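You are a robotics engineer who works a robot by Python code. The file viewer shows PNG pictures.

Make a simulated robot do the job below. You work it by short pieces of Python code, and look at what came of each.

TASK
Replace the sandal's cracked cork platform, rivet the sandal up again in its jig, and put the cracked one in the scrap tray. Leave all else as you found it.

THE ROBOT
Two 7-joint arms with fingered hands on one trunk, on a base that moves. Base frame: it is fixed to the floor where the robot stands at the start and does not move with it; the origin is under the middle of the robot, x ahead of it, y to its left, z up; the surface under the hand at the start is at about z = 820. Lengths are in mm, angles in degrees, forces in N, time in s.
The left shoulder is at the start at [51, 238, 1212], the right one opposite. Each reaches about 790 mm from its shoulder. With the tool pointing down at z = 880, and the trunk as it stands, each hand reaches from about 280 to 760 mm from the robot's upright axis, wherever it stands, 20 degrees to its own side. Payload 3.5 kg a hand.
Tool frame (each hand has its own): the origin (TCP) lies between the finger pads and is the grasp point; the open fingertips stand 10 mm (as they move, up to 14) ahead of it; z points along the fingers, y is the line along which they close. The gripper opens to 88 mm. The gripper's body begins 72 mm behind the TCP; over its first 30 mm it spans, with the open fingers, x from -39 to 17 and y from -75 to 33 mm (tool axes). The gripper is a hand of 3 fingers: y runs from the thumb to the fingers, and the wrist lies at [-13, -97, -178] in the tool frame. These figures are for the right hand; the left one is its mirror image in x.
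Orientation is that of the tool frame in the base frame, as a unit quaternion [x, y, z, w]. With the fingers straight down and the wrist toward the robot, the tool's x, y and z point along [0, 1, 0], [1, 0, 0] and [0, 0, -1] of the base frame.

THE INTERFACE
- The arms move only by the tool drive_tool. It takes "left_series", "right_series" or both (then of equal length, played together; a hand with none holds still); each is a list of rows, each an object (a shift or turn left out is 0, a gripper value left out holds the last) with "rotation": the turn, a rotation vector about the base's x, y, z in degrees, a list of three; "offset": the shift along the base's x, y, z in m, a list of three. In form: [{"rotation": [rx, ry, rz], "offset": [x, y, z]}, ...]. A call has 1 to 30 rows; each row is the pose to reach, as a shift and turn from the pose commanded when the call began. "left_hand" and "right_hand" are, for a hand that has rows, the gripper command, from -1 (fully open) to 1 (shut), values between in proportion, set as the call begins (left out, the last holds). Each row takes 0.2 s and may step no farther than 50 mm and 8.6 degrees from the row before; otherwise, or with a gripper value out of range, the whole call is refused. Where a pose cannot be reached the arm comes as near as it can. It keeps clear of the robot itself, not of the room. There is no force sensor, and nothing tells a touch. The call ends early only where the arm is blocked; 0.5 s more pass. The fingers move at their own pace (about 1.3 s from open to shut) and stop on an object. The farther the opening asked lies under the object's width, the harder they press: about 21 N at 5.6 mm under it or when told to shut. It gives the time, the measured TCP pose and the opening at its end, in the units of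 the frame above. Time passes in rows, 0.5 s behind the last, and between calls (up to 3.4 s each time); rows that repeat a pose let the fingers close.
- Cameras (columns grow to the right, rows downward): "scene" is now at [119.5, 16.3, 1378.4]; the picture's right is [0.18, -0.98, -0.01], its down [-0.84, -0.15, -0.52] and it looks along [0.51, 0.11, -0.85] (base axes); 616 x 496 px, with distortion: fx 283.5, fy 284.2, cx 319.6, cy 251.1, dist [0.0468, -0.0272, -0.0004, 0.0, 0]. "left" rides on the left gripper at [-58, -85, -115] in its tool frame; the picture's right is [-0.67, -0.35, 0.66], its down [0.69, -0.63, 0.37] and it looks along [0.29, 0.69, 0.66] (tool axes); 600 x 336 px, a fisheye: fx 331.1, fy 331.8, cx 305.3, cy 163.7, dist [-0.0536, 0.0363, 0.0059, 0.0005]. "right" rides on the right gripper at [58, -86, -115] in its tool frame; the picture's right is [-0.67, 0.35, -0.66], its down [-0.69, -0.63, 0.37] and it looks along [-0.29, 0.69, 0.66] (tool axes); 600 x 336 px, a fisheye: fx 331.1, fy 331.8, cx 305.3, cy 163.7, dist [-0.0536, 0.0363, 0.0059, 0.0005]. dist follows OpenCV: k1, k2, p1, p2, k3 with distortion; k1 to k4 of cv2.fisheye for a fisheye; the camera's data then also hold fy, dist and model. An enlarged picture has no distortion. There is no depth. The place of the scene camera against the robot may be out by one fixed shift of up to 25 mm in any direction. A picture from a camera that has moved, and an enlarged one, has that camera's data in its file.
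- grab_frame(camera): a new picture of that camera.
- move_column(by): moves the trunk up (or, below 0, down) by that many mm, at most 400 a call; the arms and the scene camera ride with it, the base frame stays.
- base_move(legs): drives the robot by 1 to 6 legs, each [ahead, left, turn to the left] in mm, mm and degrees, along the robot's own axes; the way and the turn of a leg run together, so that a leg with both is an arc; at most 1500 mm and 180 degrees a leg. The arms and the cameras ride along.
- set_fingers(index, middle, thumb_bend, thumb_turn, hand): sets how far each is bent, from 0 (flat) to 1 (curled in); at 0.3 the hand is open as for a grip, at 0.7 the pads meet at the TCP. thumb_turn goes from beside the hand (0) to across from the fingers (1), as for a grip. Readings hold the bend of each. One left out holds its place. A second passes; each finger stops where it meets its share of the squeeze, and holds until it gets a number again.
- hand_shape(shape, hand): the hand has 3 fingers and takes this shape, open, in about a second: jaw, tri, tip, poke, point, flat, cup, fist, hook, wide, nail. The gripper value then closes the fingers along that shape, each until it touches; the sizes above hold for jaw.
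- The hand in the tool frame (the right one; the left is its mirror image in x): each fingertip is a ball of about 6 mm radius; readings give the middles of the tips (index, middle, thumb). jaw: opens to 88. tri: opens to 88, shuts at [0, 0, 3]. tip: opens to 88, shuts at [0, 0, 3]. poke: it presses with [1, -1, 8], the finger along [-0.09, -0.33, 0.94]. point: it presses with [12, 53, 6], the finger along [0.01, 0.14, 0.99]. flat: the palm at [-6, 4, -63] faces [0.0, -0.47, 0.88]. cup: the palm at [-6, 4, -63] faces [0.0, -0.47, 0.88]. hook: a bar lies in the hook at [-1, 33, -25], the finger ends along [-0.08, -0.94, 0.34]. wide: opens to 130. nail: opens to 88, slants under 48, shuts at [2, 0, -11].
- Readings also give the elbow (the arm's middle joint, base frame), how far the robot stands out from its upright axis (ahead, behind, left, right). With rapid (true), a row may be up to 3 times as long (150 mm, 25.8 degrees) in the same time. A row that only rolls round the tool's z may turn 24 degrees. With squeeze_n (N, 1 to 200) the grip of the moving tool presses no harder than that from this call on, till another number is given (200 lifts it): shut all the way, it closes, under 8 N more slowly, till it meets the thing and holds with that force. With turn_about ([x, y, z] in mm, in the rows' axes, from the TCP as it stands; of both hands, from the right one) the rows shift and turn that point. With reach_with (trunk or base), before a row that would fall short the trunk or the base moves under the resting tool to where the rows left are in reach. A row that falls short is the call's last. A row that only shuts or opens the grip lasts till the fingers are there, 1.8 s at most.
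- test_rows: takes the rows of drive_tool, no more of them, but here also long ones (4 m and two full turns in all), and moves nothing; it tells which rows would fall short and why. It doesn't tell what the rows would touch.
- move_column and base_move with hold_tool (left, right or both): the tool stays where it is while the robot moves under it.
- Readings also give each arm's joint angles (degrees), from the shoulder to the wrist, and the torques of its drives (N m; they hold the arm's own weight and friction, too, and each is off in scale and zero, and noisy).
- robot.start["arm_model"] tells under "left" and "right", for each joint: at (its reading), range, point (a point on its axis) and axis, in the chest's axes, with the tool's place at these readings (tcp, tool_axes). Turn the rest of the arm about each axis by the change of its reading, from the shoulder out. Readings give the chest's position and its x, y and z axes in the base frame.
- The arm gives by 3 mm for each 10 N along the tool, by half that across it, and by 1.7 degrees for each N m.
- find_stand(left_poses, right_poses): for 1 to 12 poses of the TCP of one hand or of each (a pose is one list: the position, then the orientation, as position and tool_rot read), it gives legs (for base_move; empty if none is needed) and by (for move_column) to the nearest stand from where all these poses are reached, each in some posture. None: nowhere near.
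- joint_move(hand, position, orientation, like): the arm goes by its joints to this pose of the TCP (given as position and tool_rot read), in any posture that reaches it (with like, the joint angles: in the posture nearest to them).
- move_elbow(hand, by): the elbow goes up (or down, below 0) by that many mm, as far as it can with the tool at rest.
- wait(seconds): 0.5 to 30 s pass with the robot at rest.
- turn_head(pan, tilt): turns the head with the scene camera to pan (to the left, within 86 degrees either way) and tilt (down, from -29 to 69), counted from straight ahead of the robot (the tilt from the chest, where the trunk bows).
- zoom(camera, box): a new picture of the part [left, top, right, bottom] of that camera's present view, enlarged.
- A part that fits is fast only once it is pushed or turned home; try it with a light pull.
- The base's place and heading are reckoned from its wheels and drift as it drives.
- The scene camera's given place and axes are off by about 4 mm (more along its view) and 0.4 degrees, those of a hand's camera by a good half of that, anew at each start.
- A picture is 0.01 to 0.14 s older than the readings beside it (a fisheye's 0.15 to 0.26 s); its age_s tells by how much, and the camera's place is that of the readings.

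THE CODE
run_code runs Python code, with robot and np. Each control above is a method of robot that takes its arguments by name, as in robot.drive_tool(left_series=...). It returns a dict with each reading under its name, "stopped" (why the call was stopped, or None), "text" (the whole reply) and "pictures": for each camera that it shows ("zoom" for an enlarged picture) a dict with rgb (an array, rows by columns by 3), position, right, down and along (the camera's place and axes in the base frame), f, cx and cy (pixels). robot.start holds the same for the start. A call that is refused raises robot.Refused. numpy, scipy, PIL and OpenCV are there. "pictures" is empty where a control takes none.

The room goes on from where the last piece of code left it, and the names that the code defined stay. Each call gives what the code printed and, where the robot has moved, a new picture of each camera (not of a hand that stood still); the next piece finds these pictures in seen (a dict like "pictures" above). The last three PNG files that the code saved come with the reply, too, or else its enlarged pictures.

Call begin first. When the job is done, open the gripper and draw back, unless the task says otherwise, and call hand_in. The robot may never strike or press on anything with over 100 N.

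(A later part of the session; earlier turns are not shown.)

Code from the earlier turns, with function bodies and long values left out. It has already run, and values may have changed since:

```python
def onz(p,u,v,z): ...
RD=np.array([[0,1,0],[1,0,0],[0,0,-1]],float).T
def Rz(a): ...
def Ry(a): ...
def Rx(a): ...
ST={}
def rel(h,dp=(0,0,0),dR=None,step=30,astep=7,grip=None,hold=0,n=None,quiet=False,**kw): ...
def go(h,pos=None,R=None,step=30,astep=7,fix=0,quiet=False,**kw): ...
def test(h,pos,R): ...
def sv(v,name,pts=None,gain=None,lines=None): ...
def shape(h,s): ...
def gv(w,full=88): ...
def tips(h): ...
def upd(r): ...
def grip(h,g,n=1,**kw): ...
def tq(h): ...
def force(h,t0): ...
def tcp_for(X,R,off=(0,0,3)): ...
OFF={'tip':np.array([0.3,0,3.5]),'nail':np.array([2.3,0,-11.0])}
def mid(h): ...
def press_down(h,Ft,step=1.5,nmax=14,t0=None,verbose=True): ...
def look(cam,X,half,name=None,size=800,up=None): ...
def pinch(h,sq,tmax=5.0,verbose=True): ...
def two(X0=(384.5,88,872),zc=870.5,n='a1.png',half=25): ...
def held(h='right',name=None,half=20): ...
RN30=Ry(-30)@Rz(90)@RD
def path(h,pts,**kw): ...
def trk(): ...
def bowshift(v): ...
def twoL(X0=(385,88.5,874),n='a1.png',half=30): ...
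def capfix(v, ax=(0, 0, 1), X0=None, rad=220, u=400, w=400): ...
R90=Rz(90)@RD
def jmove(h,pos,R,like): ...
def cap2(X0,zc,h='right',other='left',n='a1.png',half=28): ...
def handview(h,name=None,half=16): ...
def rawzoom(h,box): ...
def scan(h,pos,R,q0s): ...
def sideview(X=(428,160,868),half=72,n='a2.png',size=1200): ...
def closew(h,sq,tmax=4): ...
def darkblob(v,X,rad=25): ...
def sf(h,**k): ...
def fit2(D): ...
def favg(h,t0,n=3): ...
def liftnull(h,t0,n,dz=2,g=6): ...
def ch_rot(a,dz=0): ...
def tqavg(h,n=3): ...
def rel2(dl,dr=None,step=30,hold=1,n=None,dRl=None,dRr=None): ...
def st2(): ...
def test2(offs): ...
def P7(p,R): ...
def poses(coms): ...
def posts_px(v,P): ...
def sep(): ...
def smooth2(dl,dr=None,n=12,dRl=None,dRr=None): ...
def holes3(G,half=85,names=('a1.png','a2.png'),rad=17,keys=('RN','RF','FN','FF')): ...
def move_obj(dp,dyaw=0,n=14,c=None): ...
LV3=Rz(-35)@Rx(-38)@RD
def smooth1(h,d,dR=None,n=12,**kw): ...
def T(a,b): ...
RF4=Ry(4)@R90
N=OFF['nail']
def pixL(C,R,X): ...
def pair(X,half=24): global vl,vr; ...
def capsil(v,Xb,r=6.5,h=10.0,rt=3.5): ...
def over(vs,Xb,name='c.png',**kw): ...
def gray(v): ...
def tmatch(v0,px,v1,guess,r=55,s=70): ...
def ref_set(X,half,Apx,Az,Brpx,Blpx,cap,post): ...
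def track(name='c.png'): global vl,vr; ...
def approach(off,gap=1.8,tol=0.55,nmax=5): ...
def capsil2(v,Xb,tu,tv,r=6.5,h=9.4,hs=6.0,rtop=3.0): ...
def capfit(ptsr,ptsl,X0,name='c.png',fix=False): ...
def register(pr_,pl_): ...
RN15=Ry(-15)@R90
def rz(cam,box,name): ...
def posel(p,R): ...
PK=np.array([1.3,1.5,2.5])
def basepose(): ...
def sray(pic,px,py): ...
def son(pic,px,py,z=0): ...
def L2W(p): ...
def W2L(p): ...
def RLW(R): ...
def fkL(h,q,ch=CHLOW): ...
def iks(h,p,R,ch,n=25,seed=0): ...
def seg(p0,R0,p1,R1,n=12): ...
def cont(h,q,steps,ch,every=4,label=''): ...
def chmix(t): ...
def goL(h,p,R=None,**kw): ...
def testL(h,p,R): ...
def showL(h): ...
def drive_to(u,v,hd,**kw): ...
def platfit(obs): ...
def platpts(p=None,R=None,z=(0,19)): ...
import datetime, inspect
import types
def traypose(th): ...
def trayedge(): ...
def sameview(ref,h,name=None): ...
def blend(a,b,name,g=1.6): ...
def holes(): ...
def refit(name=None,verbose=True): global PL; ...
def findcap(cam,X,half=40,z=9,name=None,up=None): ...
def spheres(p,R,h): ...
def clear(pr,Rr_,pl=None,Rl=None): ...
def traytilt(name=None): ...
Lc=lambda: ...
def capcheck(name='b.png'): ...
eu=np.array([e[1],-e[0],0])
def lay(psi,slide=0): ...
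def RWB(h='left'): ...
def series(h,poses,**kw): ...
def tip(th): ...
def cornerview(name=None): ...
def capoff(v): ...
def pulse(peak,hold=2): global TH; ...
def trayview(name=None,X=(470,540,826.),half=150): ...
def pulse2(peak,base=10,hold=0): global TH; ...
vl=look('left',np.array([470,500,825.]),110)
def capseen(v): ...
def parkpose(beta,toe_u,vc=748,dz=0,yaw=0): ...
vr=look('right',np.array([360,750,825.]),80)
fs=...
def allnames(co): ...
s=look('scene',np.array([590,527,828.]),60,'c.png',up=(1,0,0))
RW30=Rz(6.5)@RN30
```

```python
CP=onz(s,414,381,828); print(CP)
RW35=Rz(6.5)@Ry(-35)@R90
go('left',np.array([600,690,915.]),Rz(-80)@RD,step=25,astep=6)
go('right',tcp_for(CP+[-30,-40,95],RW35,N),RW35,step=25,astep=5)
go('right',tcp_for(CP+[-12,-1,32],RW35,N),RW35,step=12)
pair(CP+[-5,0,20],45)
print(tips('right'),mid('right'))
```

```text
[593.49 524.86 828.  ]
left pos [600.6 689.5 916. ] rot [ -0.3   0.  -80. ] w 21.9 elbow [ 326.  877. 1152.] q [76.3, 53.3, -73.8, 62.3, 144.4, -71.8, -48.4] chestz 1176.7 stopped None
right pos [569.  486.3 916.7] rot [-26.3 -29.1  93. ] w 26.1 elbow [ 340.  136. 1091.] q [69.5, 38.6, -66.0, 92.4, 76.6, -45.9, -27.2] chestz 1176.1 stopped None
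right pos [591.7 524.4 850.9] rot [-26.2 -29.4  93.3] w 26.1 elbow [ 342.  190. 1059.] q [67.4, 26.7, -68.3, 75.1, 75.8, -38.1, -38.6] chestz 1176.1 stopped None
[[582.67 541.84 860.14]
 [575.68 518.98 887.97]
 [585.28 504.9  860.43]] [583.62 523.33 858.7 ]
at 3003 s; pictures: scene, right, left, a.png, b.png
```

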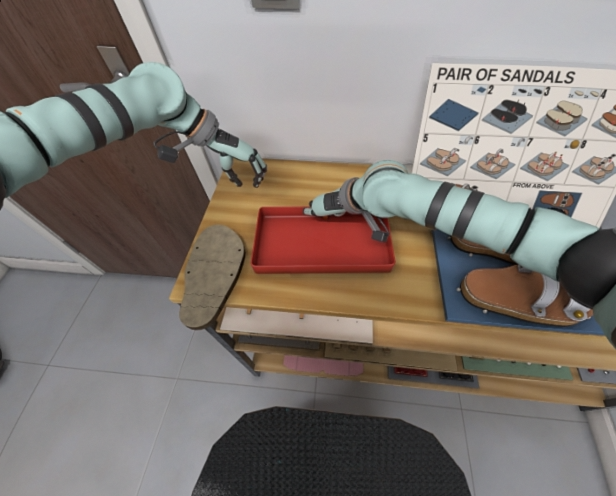

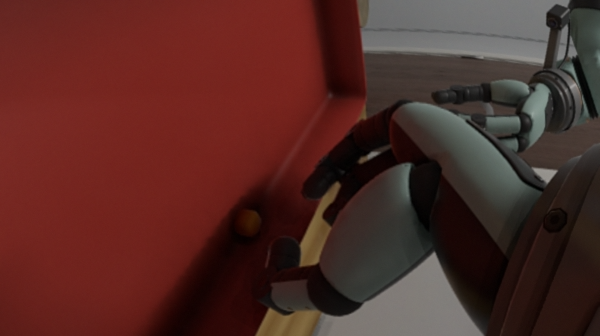

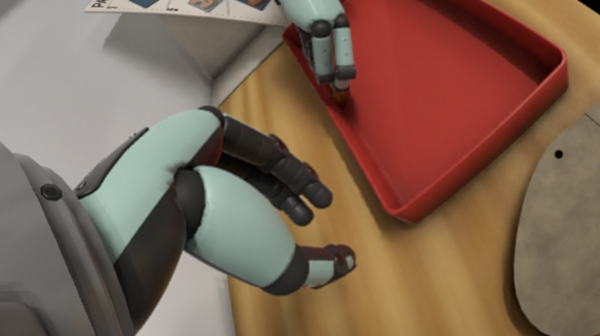

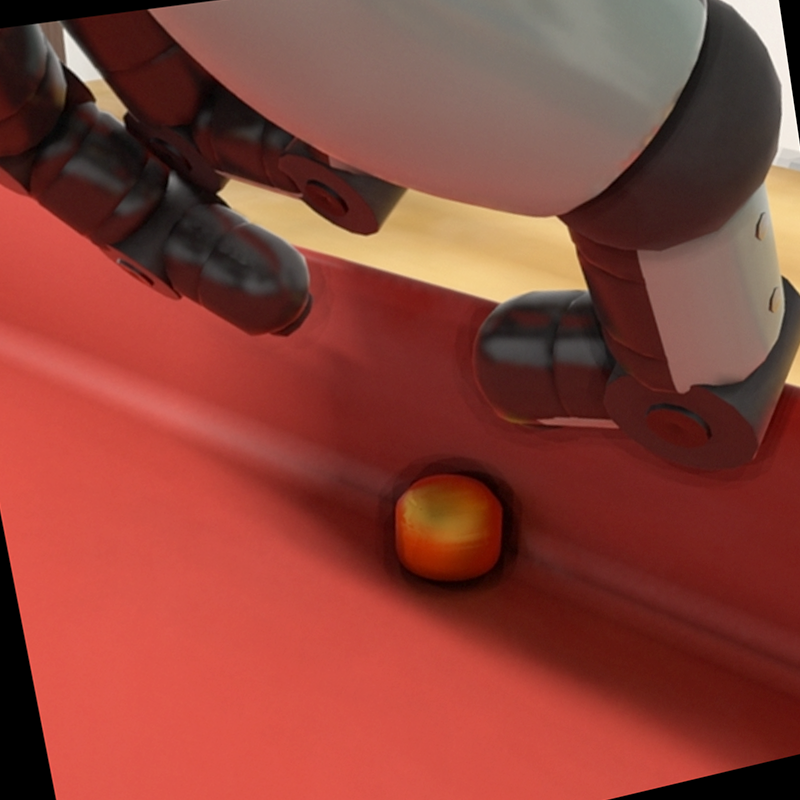

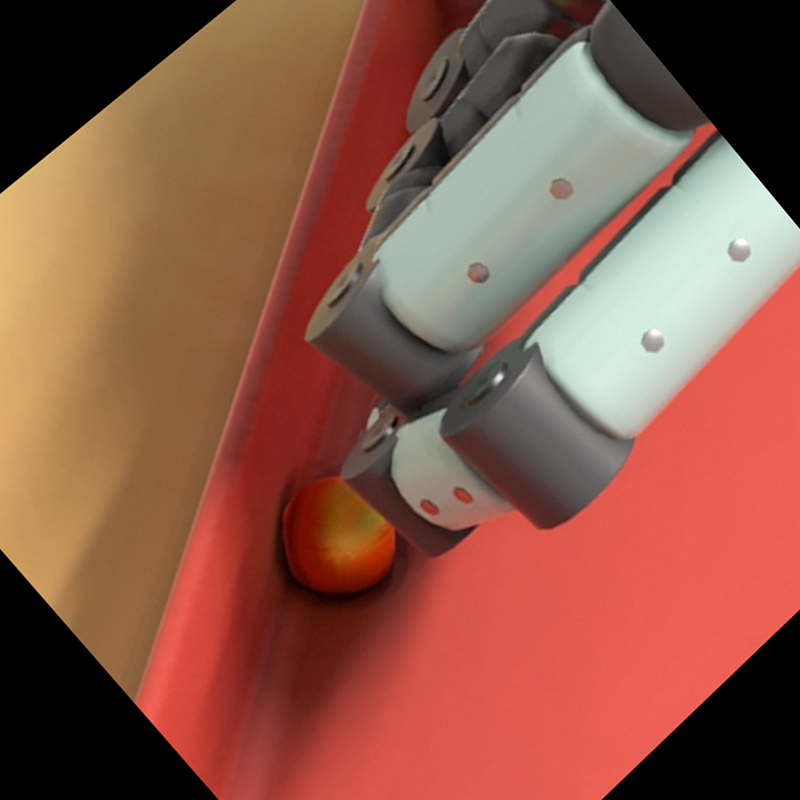

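```python
X,er=T((448,528),(340,537)); print(X,er)
tg=X*[1,1,0]-eu*3+[0,0,838]
go('right',tcp_for(tg,RW35,N),RW35,step=5)
print(mid('right'))
t0=tq('right')
press_down('right',1.8,step=1.3,nmax=8,t0=t0)
pair(X+[0,0,5],32); print(mid('right')-X, tips('right'))
```

```text
[596.31 525.01 827.29] [0.78 0.78]
right pos [601.3 526.3 830.6] rot [-26.1 -29.3  93.2] w 26.1 elbow [ 344.  199. 1049.] q [66.7, 23.9, -68.6, 69.0, 78.6, -35.5, -45.1] chestz 1176.1 stopped None
[593.17 525.32 838.31]
  right 0 [599.8 525.5 828.8] [-0.4 -0.3  0.3]
  right 1 [600.4 527.6 828.6] [-0.2 -0.5  0.6]
  right 2 [599.4 526.1 826.1] [0.2 0.  0. ]
  right 3 [600.4 527.1 825.3] [-0.3 -0.5  0.6]
  right 4 [598.7 526.5 824.3] [-0.4 -0.6  0.6]
  right 5 [599.2 526.7 823.1] [ 0.  -0.1  0. ]
  right 6 [599.8 528.1 822.3] [-0.1 -1.3  3.2]
[-4.81  2.11  2.82] [[590.57 545.63 831.6 ]
 [583.62 522.72 859.4 ]
 [593.94 507.67 832.04]]
at 3010 s; pictures: scene, right, a.png, b.png
```

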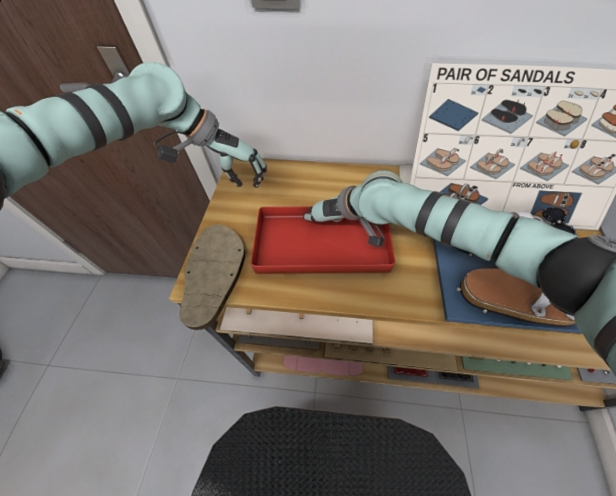

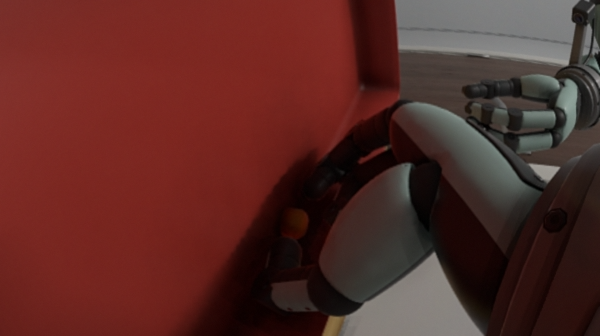

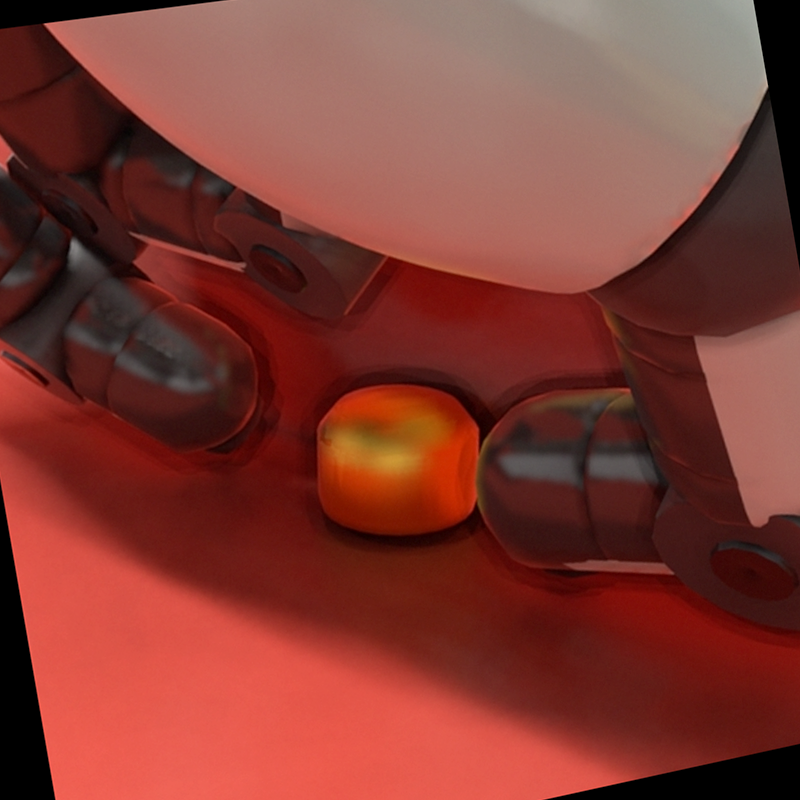

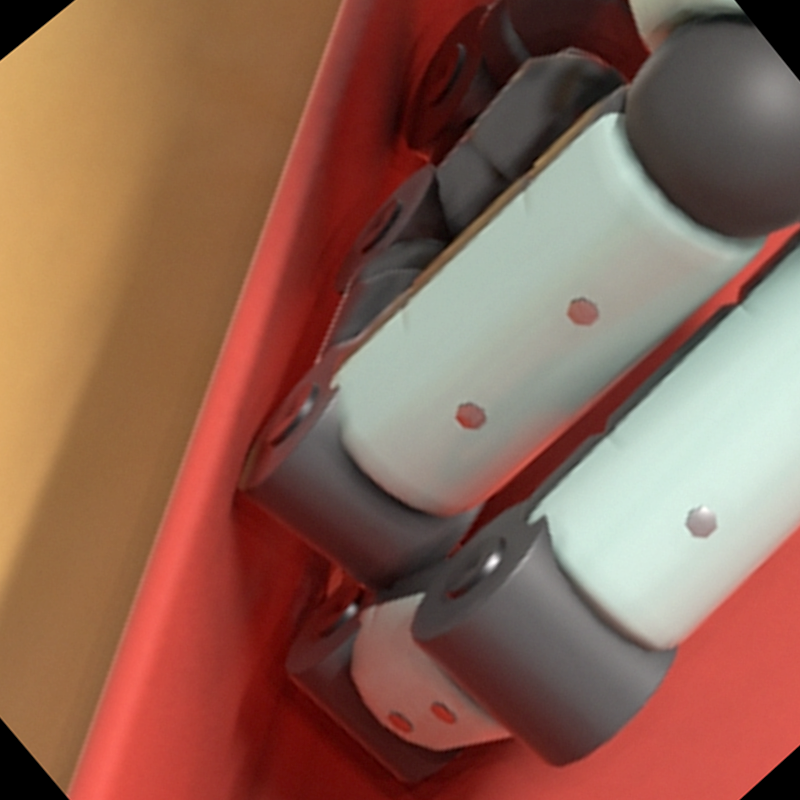

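```python
rel('right',(1.0,-1.0,0.3),n=2,quiet=True)
pinch('right',5)
vA=look('right',mid('right')-[0,0,2],22); sv(vA,'a.png',gain=2)
rel('right',[0,0,2],n=2,grip=1,squeeze_n=2.0,quiet=True)
smooth1('right',-eu*25,n=10)
v=look('right',mid('right')-[0,0,2],22); sv(v,'b.png',gain=2); print(ST['right_fingertips'],ST['right_gripper_width'])
```

```text
pinch [10.9, 9.8, 8.5, 8.5] [[3.5, 8.3, -11.2], [-6.3, -2.7, -47.7], [2.2, -12.7, -11.8]]
right pos [575.2 523.2 825.2] rot [-26.2 -29.4  93.3] w 7.9 elbow [ 334.  184. 1040.] q [63.7, 26.3, -68.6, 76.3, 70.5, -36.4, -37.1] chestz 1175.6 stopped None
[[2.9, 8.3, -10.3], [-6.6, -2.8, -42.8], [2.2, -12.7, -11.8]] 7.9
at 3017 s; pictures: scene, right, a.png, b.png
```

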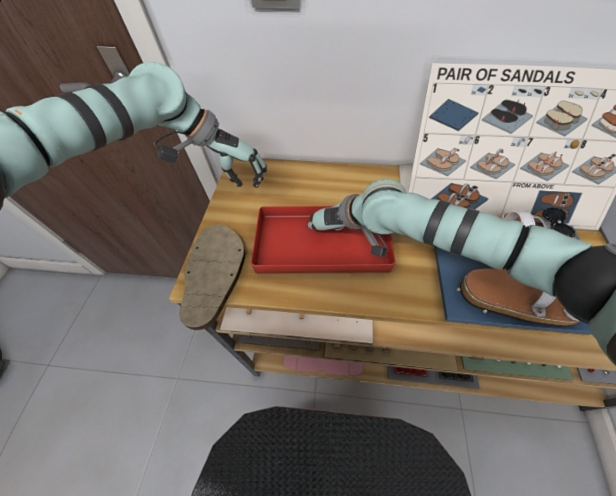

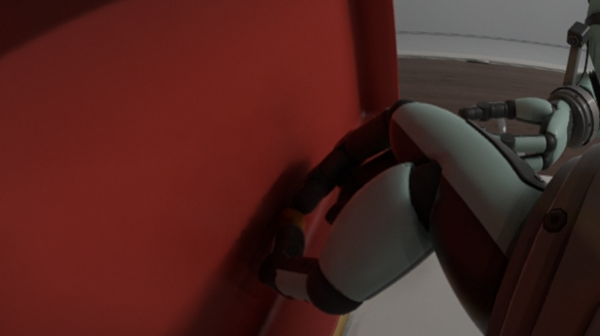

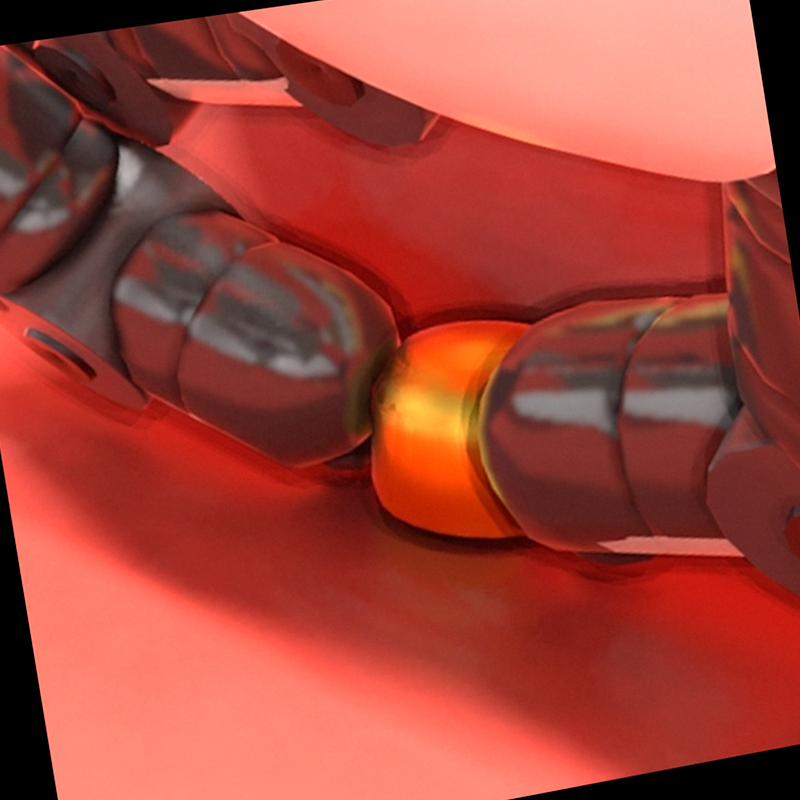

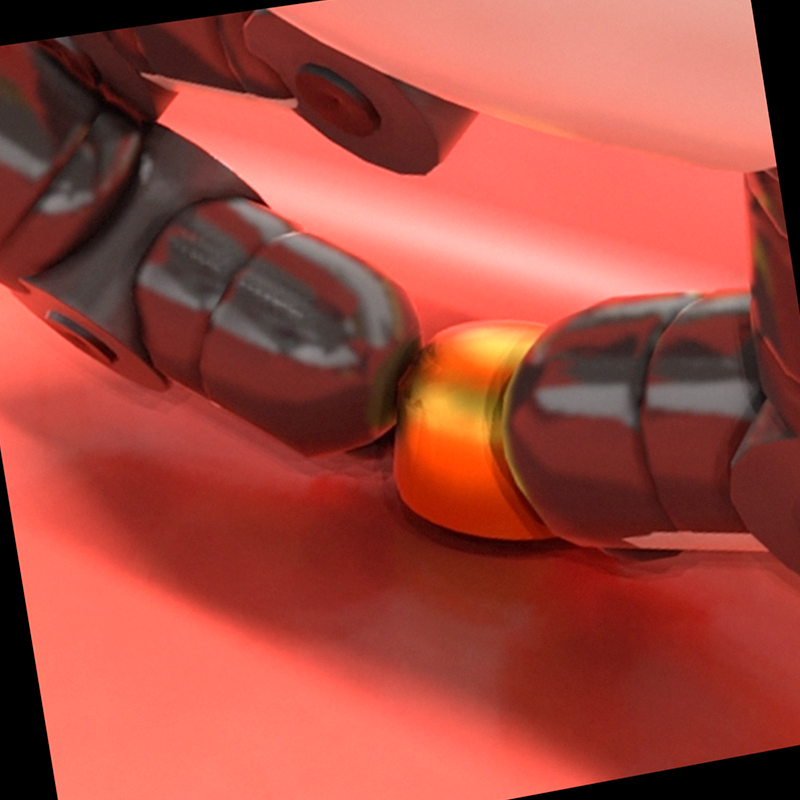

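```python
m=mid('right'); print(m)
smooth1('right',[522-m[0],478-m[1],0],n=16)
t0=tq('right')
press_down('right',0.8,step=1.0,nmax=4,t0=t0)
grip('right',gv(26),n=3,squeeze_n=5)
rel('right',[-5,0,40],step=5)
pair([522,478,830],35)
```

```text
[567.18 522.31 832.8 ]
right pos [531.  479.3 823.8] rot [-26.1 -29.3  93.4] w 7.8 elbow [ 306.  126. 1029.] q [56.8, 36.1, -66.8, 92.8, 62.3, -39.5, -28.4] chestz 1175.6 stopped None
  right 0 [531.3 478.9 823.5] [-0.4 -1.6  2.5]
grip 0.409 w 27.0 [0.69, 0.93, 0.5, 1.0] [[0.1, 18.9, -11.2], [-7.0, -2.8, -38.5], [1.3, -20.4, -11.2]] [531.6 478.9 822.5]
right pos [526.6 478.7 863.4] rot [-26.2 -29.4  93.2] w 27.1 elbow [ 317.  116. 1048.] q [59.4, 39.0, -65.3, 98.9, 64.2, -44.6, -23.2] chestz 1175.3 stopped None
at 3027 s; pictures: scene, right, a.png, b.png
```

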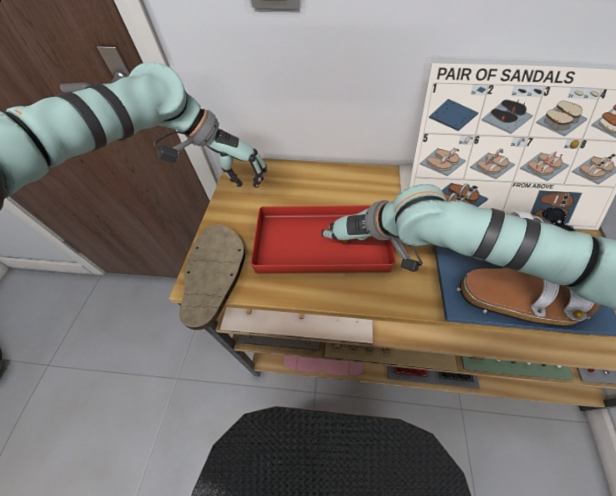

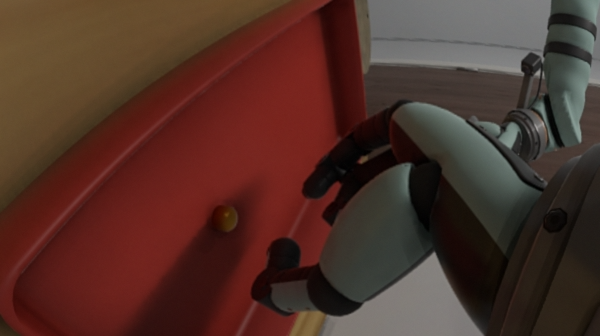

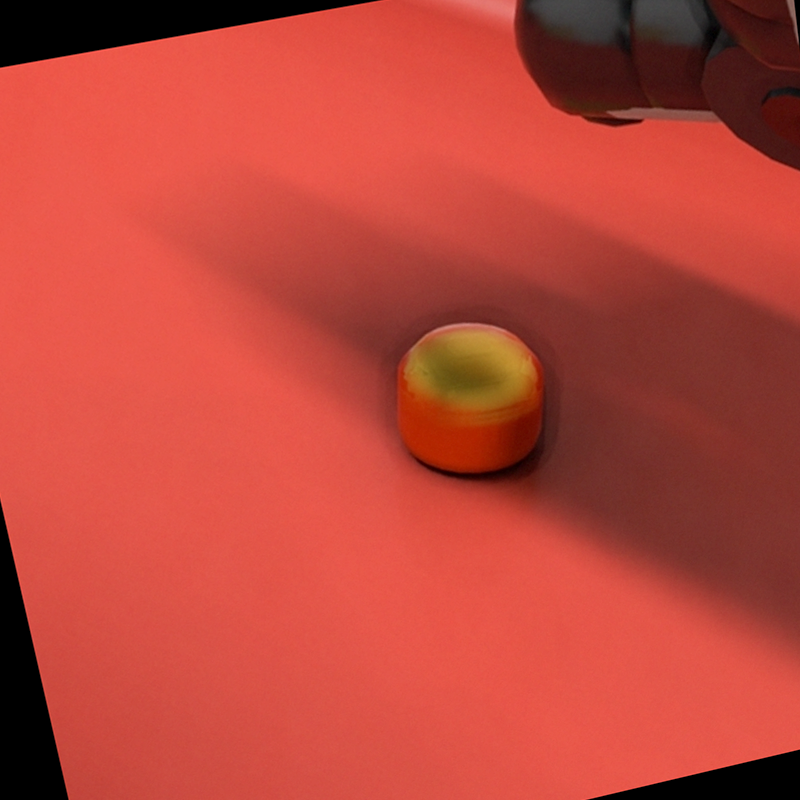

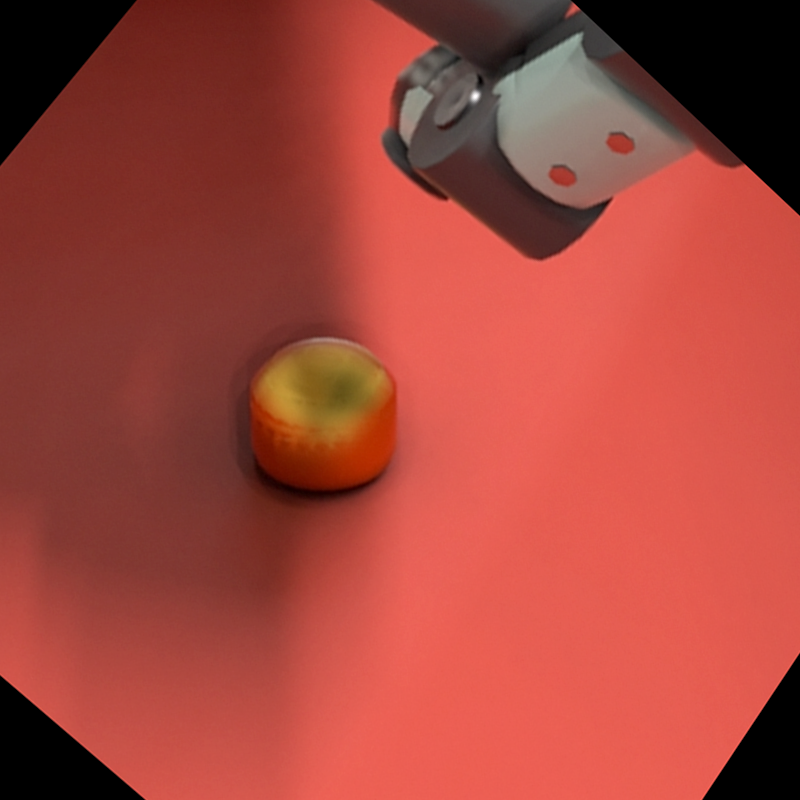

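```python
CP,er=T((471,398),(324,415)); print(CP,er)
go('right',np.array([490,450,960.]),RN15,step=20,astep=5)
go('left',np.array([520,690,990.]),Rz(-70)@RD,step=20,astep=5)
drive_to(0,330,0)
print(basepose())
upd(robot.turn_head(pan=-8,tilt=55))
RN=np.array([387.3,147.0,871.7])
go('right',tcp_for(RN+[-10,0,75],RN15,N),RN15,step=20); showL('right')
test('left',[496,308,926],LV3)
go('left',np.array([500,420,985.]),LV3,step=25,astep=6)
go('left',np.array([496,308,926.]),LV3,step=15); showL('left')
pair(RN+[0,0,10],45)
```

```text
[528.89 476.16 827.42] [0.33 0.33]
right pos [490.8 449.8 957.9] rot [-12.4 -12.   89.4] w 27.1 elbow [ 331.   90. 1134.] q [73.2, 48.9, -63.9, 106.7, 96.3, -61.1, -7.9] chestz 1175.3 stopped None
left pos [518.1 689.  988.3] rot [  0.1   0.2 -70.1] w 21.9 elbow [ 265.  949. 1218.] q [82.1, 74.8, -78.1, 99.1, 132.9, -56.9, -23.6] chestz 1175.0 stopped None
base None [  2.5 332.7   0.1]
[  2.55 332.74   0.1 ]
right pos [382.8 146.  934.5] rot [-11.5 -11.9  89.5] w 27.1 elbow [ 183. -180. 1166.] q [51.7, 82.8, -56.4, 130.6, 103.3, -48.0, -27.6] chestz 1175.7 stopped None
right L pos [ 379.9 -187.6  934.5] z [ 0.26  0.   -0.97] y [0. 1. 0.] w 27.1 q [ 52.  83. -56. 131. 103. -48. -28.] elb [ 180. -513. 1166.] chest 1176
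every row is in reach
left fingertips at the last pose, as now bent (base frame): [[596.0, 137.0, 926.0], [605.0, 143.0, 918.0], [580.0, 168.0, 924.0]]
left pos [500.6 419.5 983.5] rot [-36.5  11.7 -33.5] w 21.9 elbow [ 293.  767. 1200.] q [84.8, 64.8, -86.2, 98.7, 138.5, -34.6, 12.7] chestz 1173.9 stopped None
left pos [497.  309.2 926.6] rot [-37.2  11.8 -33.7] w 21.9 elbow [ 342.  686. 1179.] q [88.4, 46.1, -95.6, 92.4, 123.6, -19.2, 23.3] chestz 1173.9 stopped None
left L pos [494.4 -24.7 926.6] z [-0.36 -0.51 -0.78] y [ 0.82 -0.58 -0.  ] w 21.9 q [ 88.  46. -96.  92. 124. -19.  23.] elb [ 340.  352. 1179.] chest 1174
at 3044 s; pictures: scene, right, left, a.png, b.png
```

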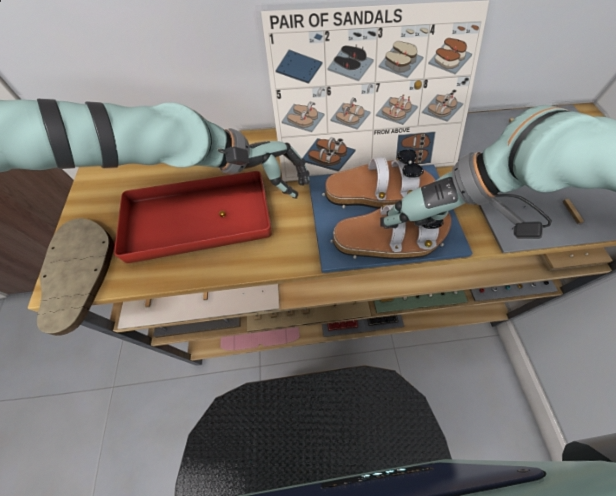

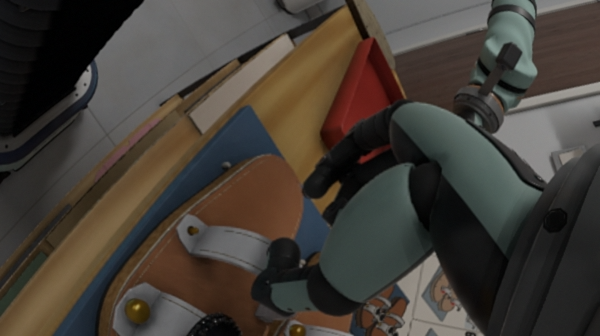

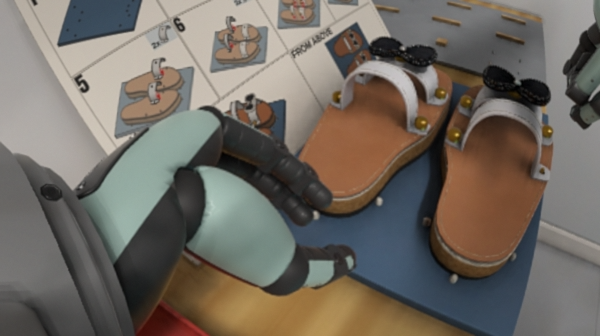

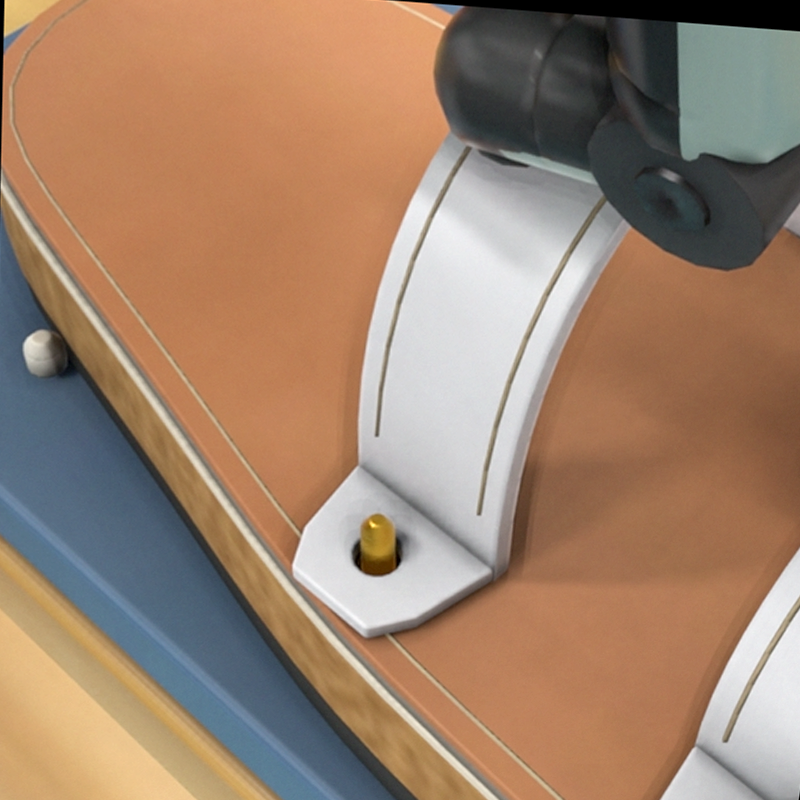

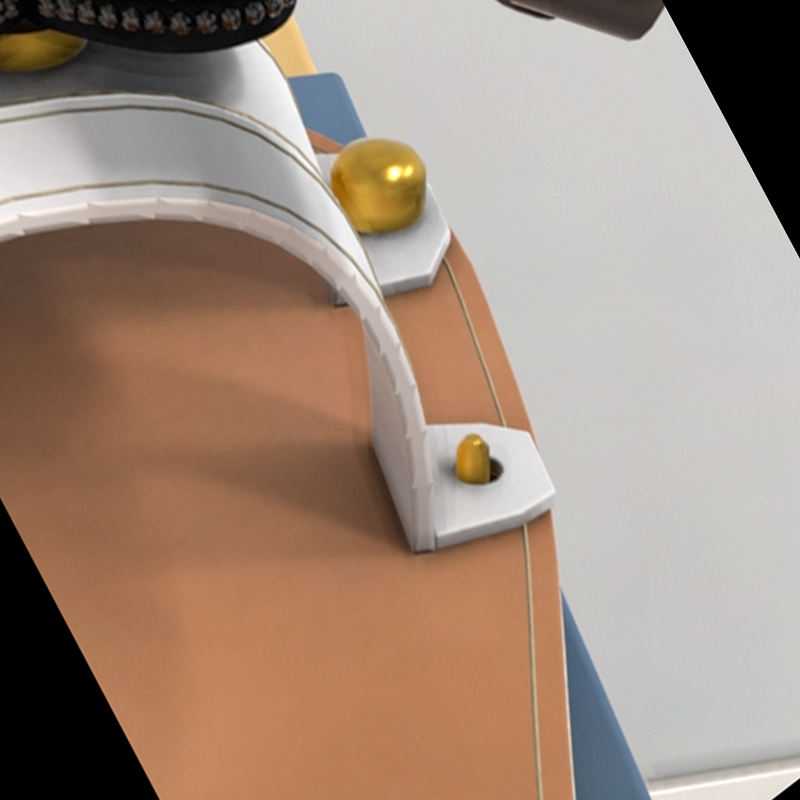

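```python
Xp=register((377,517),(473,437))
a,ea=T((361,466),(436,536)); b,eb=T((494,575),(427,425)); print(a,ea,b,eb)
t=(Xp[1]-a[1])/(b[1]-a[1]); print('rise at',a+(b-a)*t,'gap',(a+(b-a)*t)[0]-Xp[0])
print('hole centre',onz(vr,376,556,a[2]),onz(vl,482,469,a[2]))
print('tab end',T((297,565),(553,492)),T((366,629),(531,432)))
pair(Xp+[3,0,-2],18)
```

```text
registered [378.14 142.61 872.  ] [377. 517.] [473. 437.]
[385.02 152.29 866.07] [0.1 0.1] [382.47 130.59 866.65] [1.83 1.83]
rise at [383.88 142.61 866.33] gap 5.74262254031828
hole centre [377.09 141.83 866.07] [376.6  141.3  866.07]
tab end (array([369.75, 147.5 , 866.13]), array([0.11, 0.11])) (array([369.13, 135.69, 866.25]), array([0.1, 0.1]))
at 3044 s; pictures: a.png, b.png
```

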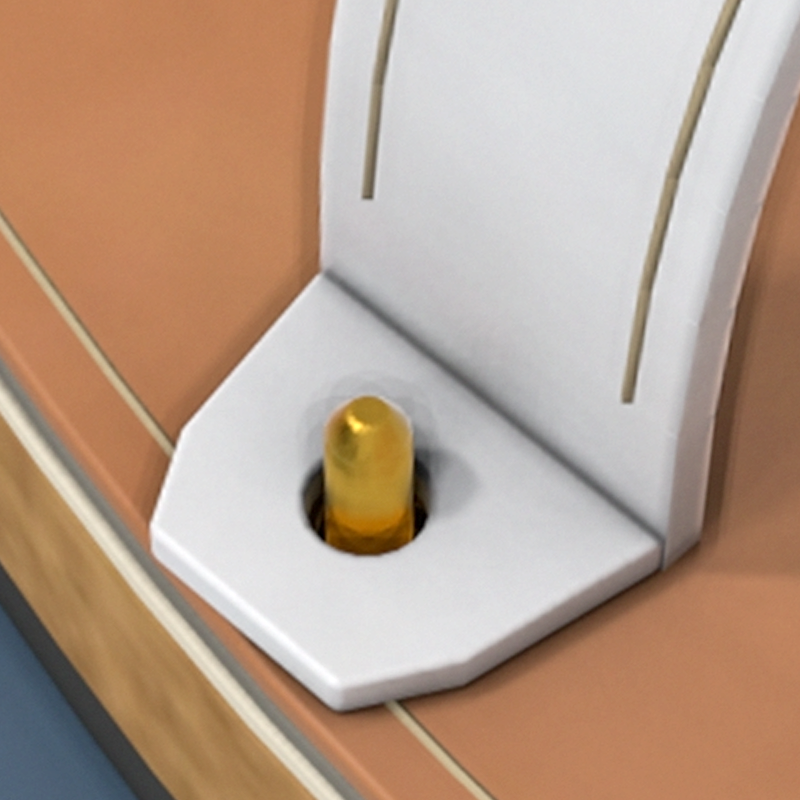

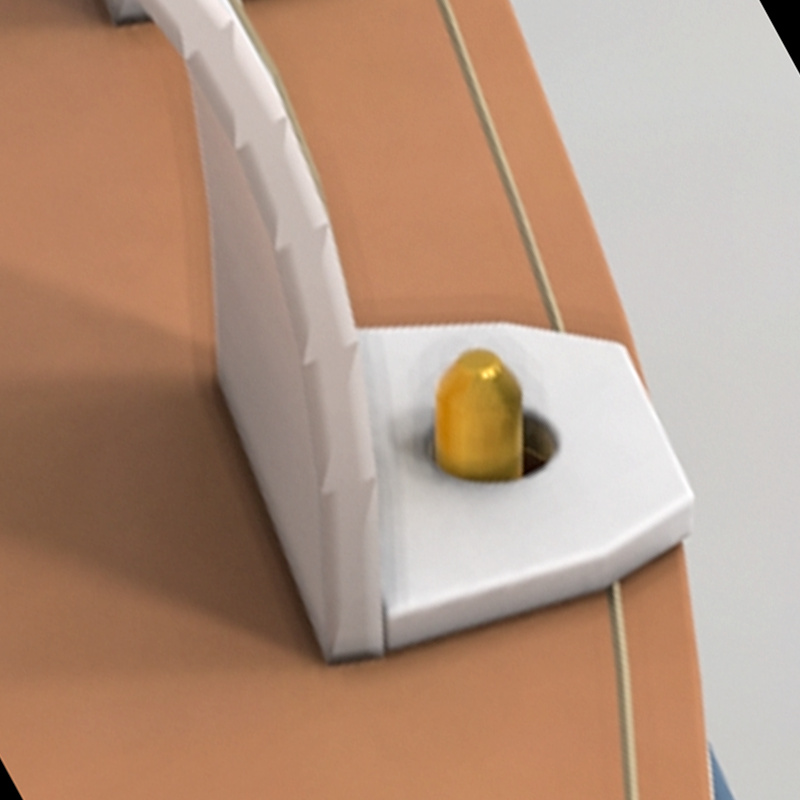

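```python
RNp=Xp.copy()
b4l=look('left',Xp+[3,0,-2],18)
grip('right',1,n=4,squeeze_n=5)
go('right',tcp_for(Xp+[-8,-1,30],RN15,N),RN15,step=10)
go('right',tcp_for(Xp+[-2,-1,11],RN15,N),RN15,step=5)
print(mid('right')-Xp)
t0=tq('right')
for i in range(8):
    rel('right',(1.1,0,0),step=1.2,quiet=True,hold=1); F=force('right',t0)
    v=look('left',Xp+[3,0,-2],18)
    q,sc=tmatch(b4l,(640,520),v,(640,520),r=60,s=50); q2,sc2=tmatch(b4l,(560,140),v,(560,140),r=60,s=50)
    print(i,(mid('right')-Xp).round(1),F.round(1),q-[640,520],round(sc,2))
    if F[0]<-2.0 or abs(q[0]-640)>22: break
sv(v,'c.png')
rel('right',(-10,0,6),step=3,quiet=True)
rel('right',(0,0,20),step=8,quiet=True)
pair(Xp+[3,0,-2],18)
```

```text
grip 1 w 0.0 [0.76, 1.0, 0.53, 1.0] [[3.4, 1.9, -10.4], [-6.7, -3.0, -47.5], [2.2, -6.0, -11.7]] [381.  145.  937.3]
right pos [375.5 143.6 892.4] rot [-12.  -11.7  89.5] w 0.0 elbow [ 180. -182. 1142.] q [46.5, 80.5, -58.4, 129.8, 94.8, -44.5, -28.2] chestz 1173.9 stopped None
right pos [382.2 142.3 871.3] rot [-11.6 -12.2  89.6] w 0.0 elbow [ 182. -179. 1129.] q [44.5, 78.2, -59.2, 126.3, 94.0, -42.8, -32.0] chestz 1173.9 stopped None
[-1.04 -0.35  9.32]
0 [-1.3 -1.6  8.6] [ 0.3 -0.2 -0.1] [-49  30] 0.8
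at 3055 s; pictures: scene, right, c.png, a.png, b.png
```

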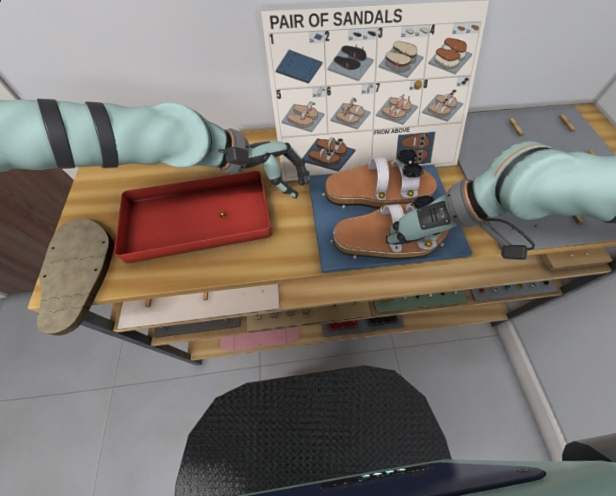

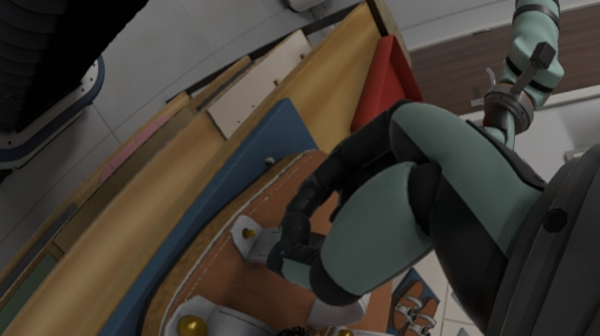

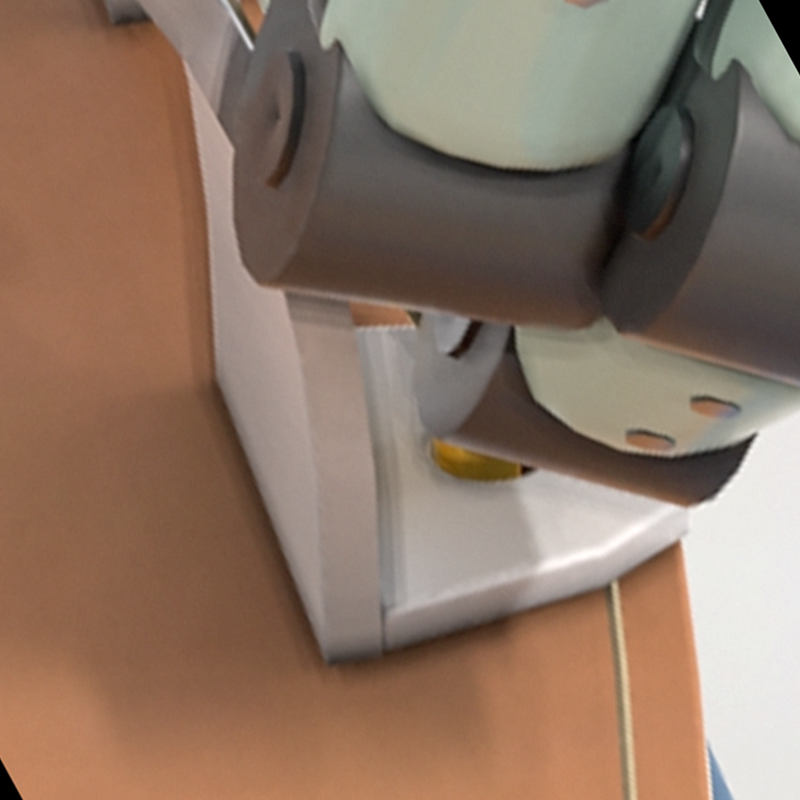

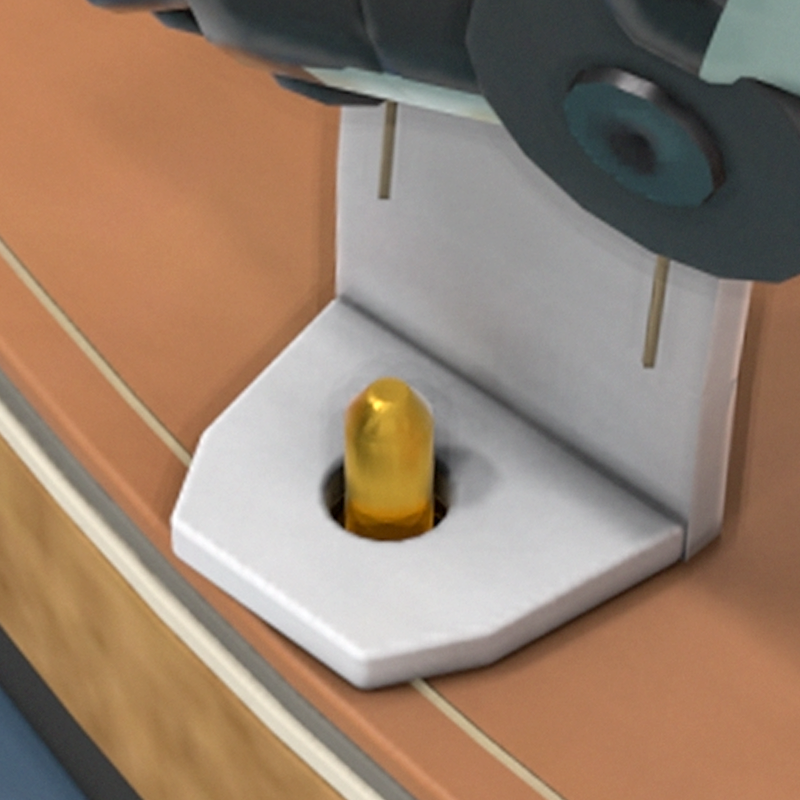

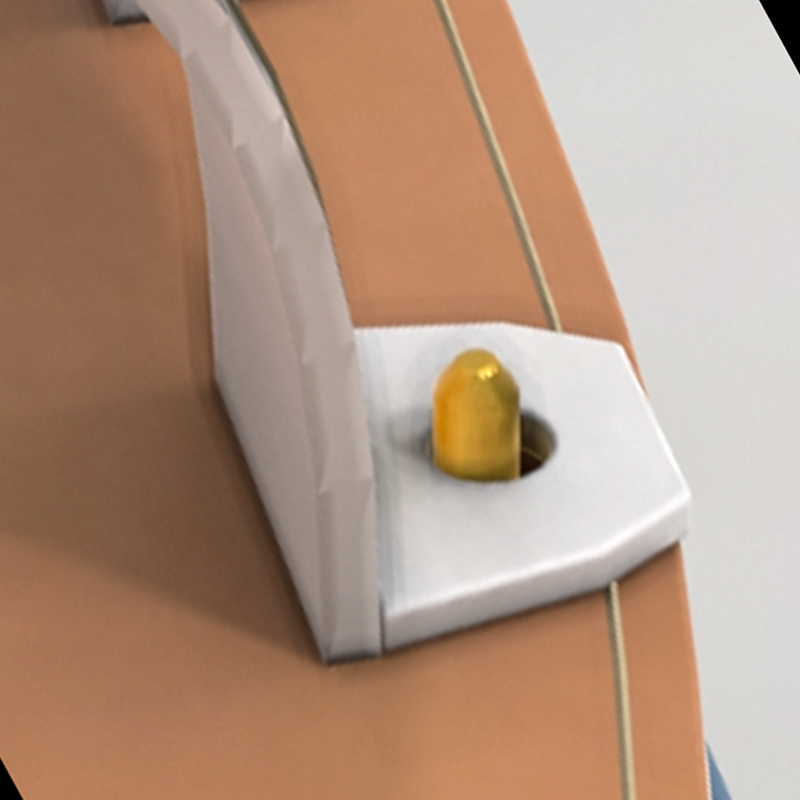

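```python
b4l=vl
go('right',tcp_for(Xp+[-3,-1,12],RN15,N),RN15,step=5)
t0=tq('right')
for i in range(10):
    rel('right',(1.2,0,0),step=1.2,quiet=True,hold=1); F=force('right',t0)
    v=look('left',Xp+[3,0,-2],18)
    q,sc=tmatch(b4l,(355,630),v,(355,630),r=45,s=45); q2,sc2=tmatch(b4l,(660,680),v,(660,680),r=70,s=20)
    print(i,(mid('right')-Xp).round(1),F.round(1),q-[355,630],round(sc,2),q2-[660,680])
    if F[0]<-2.2 or abs(q[0]-355)>24: break
sv(v,'c.png')
rel('right',(-10,0,6),step=3,quiet=True)
rel('right',(0,0,20),step=8,quiet=True)
pair(Xp+[3,0,-2],18)
```

```text
right pos [378.9 140.9 873.9] rot [-11.9 -11.5  89.4] w 0.0 elbow [ 180. -178. 1132.] q [44.7, 78.6, -59.1, 127.4, 92.9, -43.4, -29.8] chestz 1173.9 stopped None
0 [-4.8 -1.  10.8] [-0.1 -0.4  0.7] [1 3] 0.89 [1 2]
1 [-2.3 -2.  12.8] [-0.1 -0.4  0.5] [0 2] 0.89 [0 0]
2 [-1.1 -2.5 11.6] [ 0.1 -0.2  0.2] [1 3] 0.9 [2 4]
3 [-0.5 -1.4 11.5] [-0.2 -0.5  0.8] [0 4] 0.9 [0 1]
4 [ 1.1 -2.5 12.1] [ 0.2 -0.2  0.2] [1 3] 0.91 [ 1 -1]
5 [ 3.  -2.3 11.7] [-0.4 -0.2  0.5] [-15   4] 0.91 [1 2]
6 [ 3.5 -1.2 12. ] [-1.3 -0.3  0.8] [-34  10] 0.92 [0 1]
at 3069 s; pictures: scene, c.png, a.png, b.png
```

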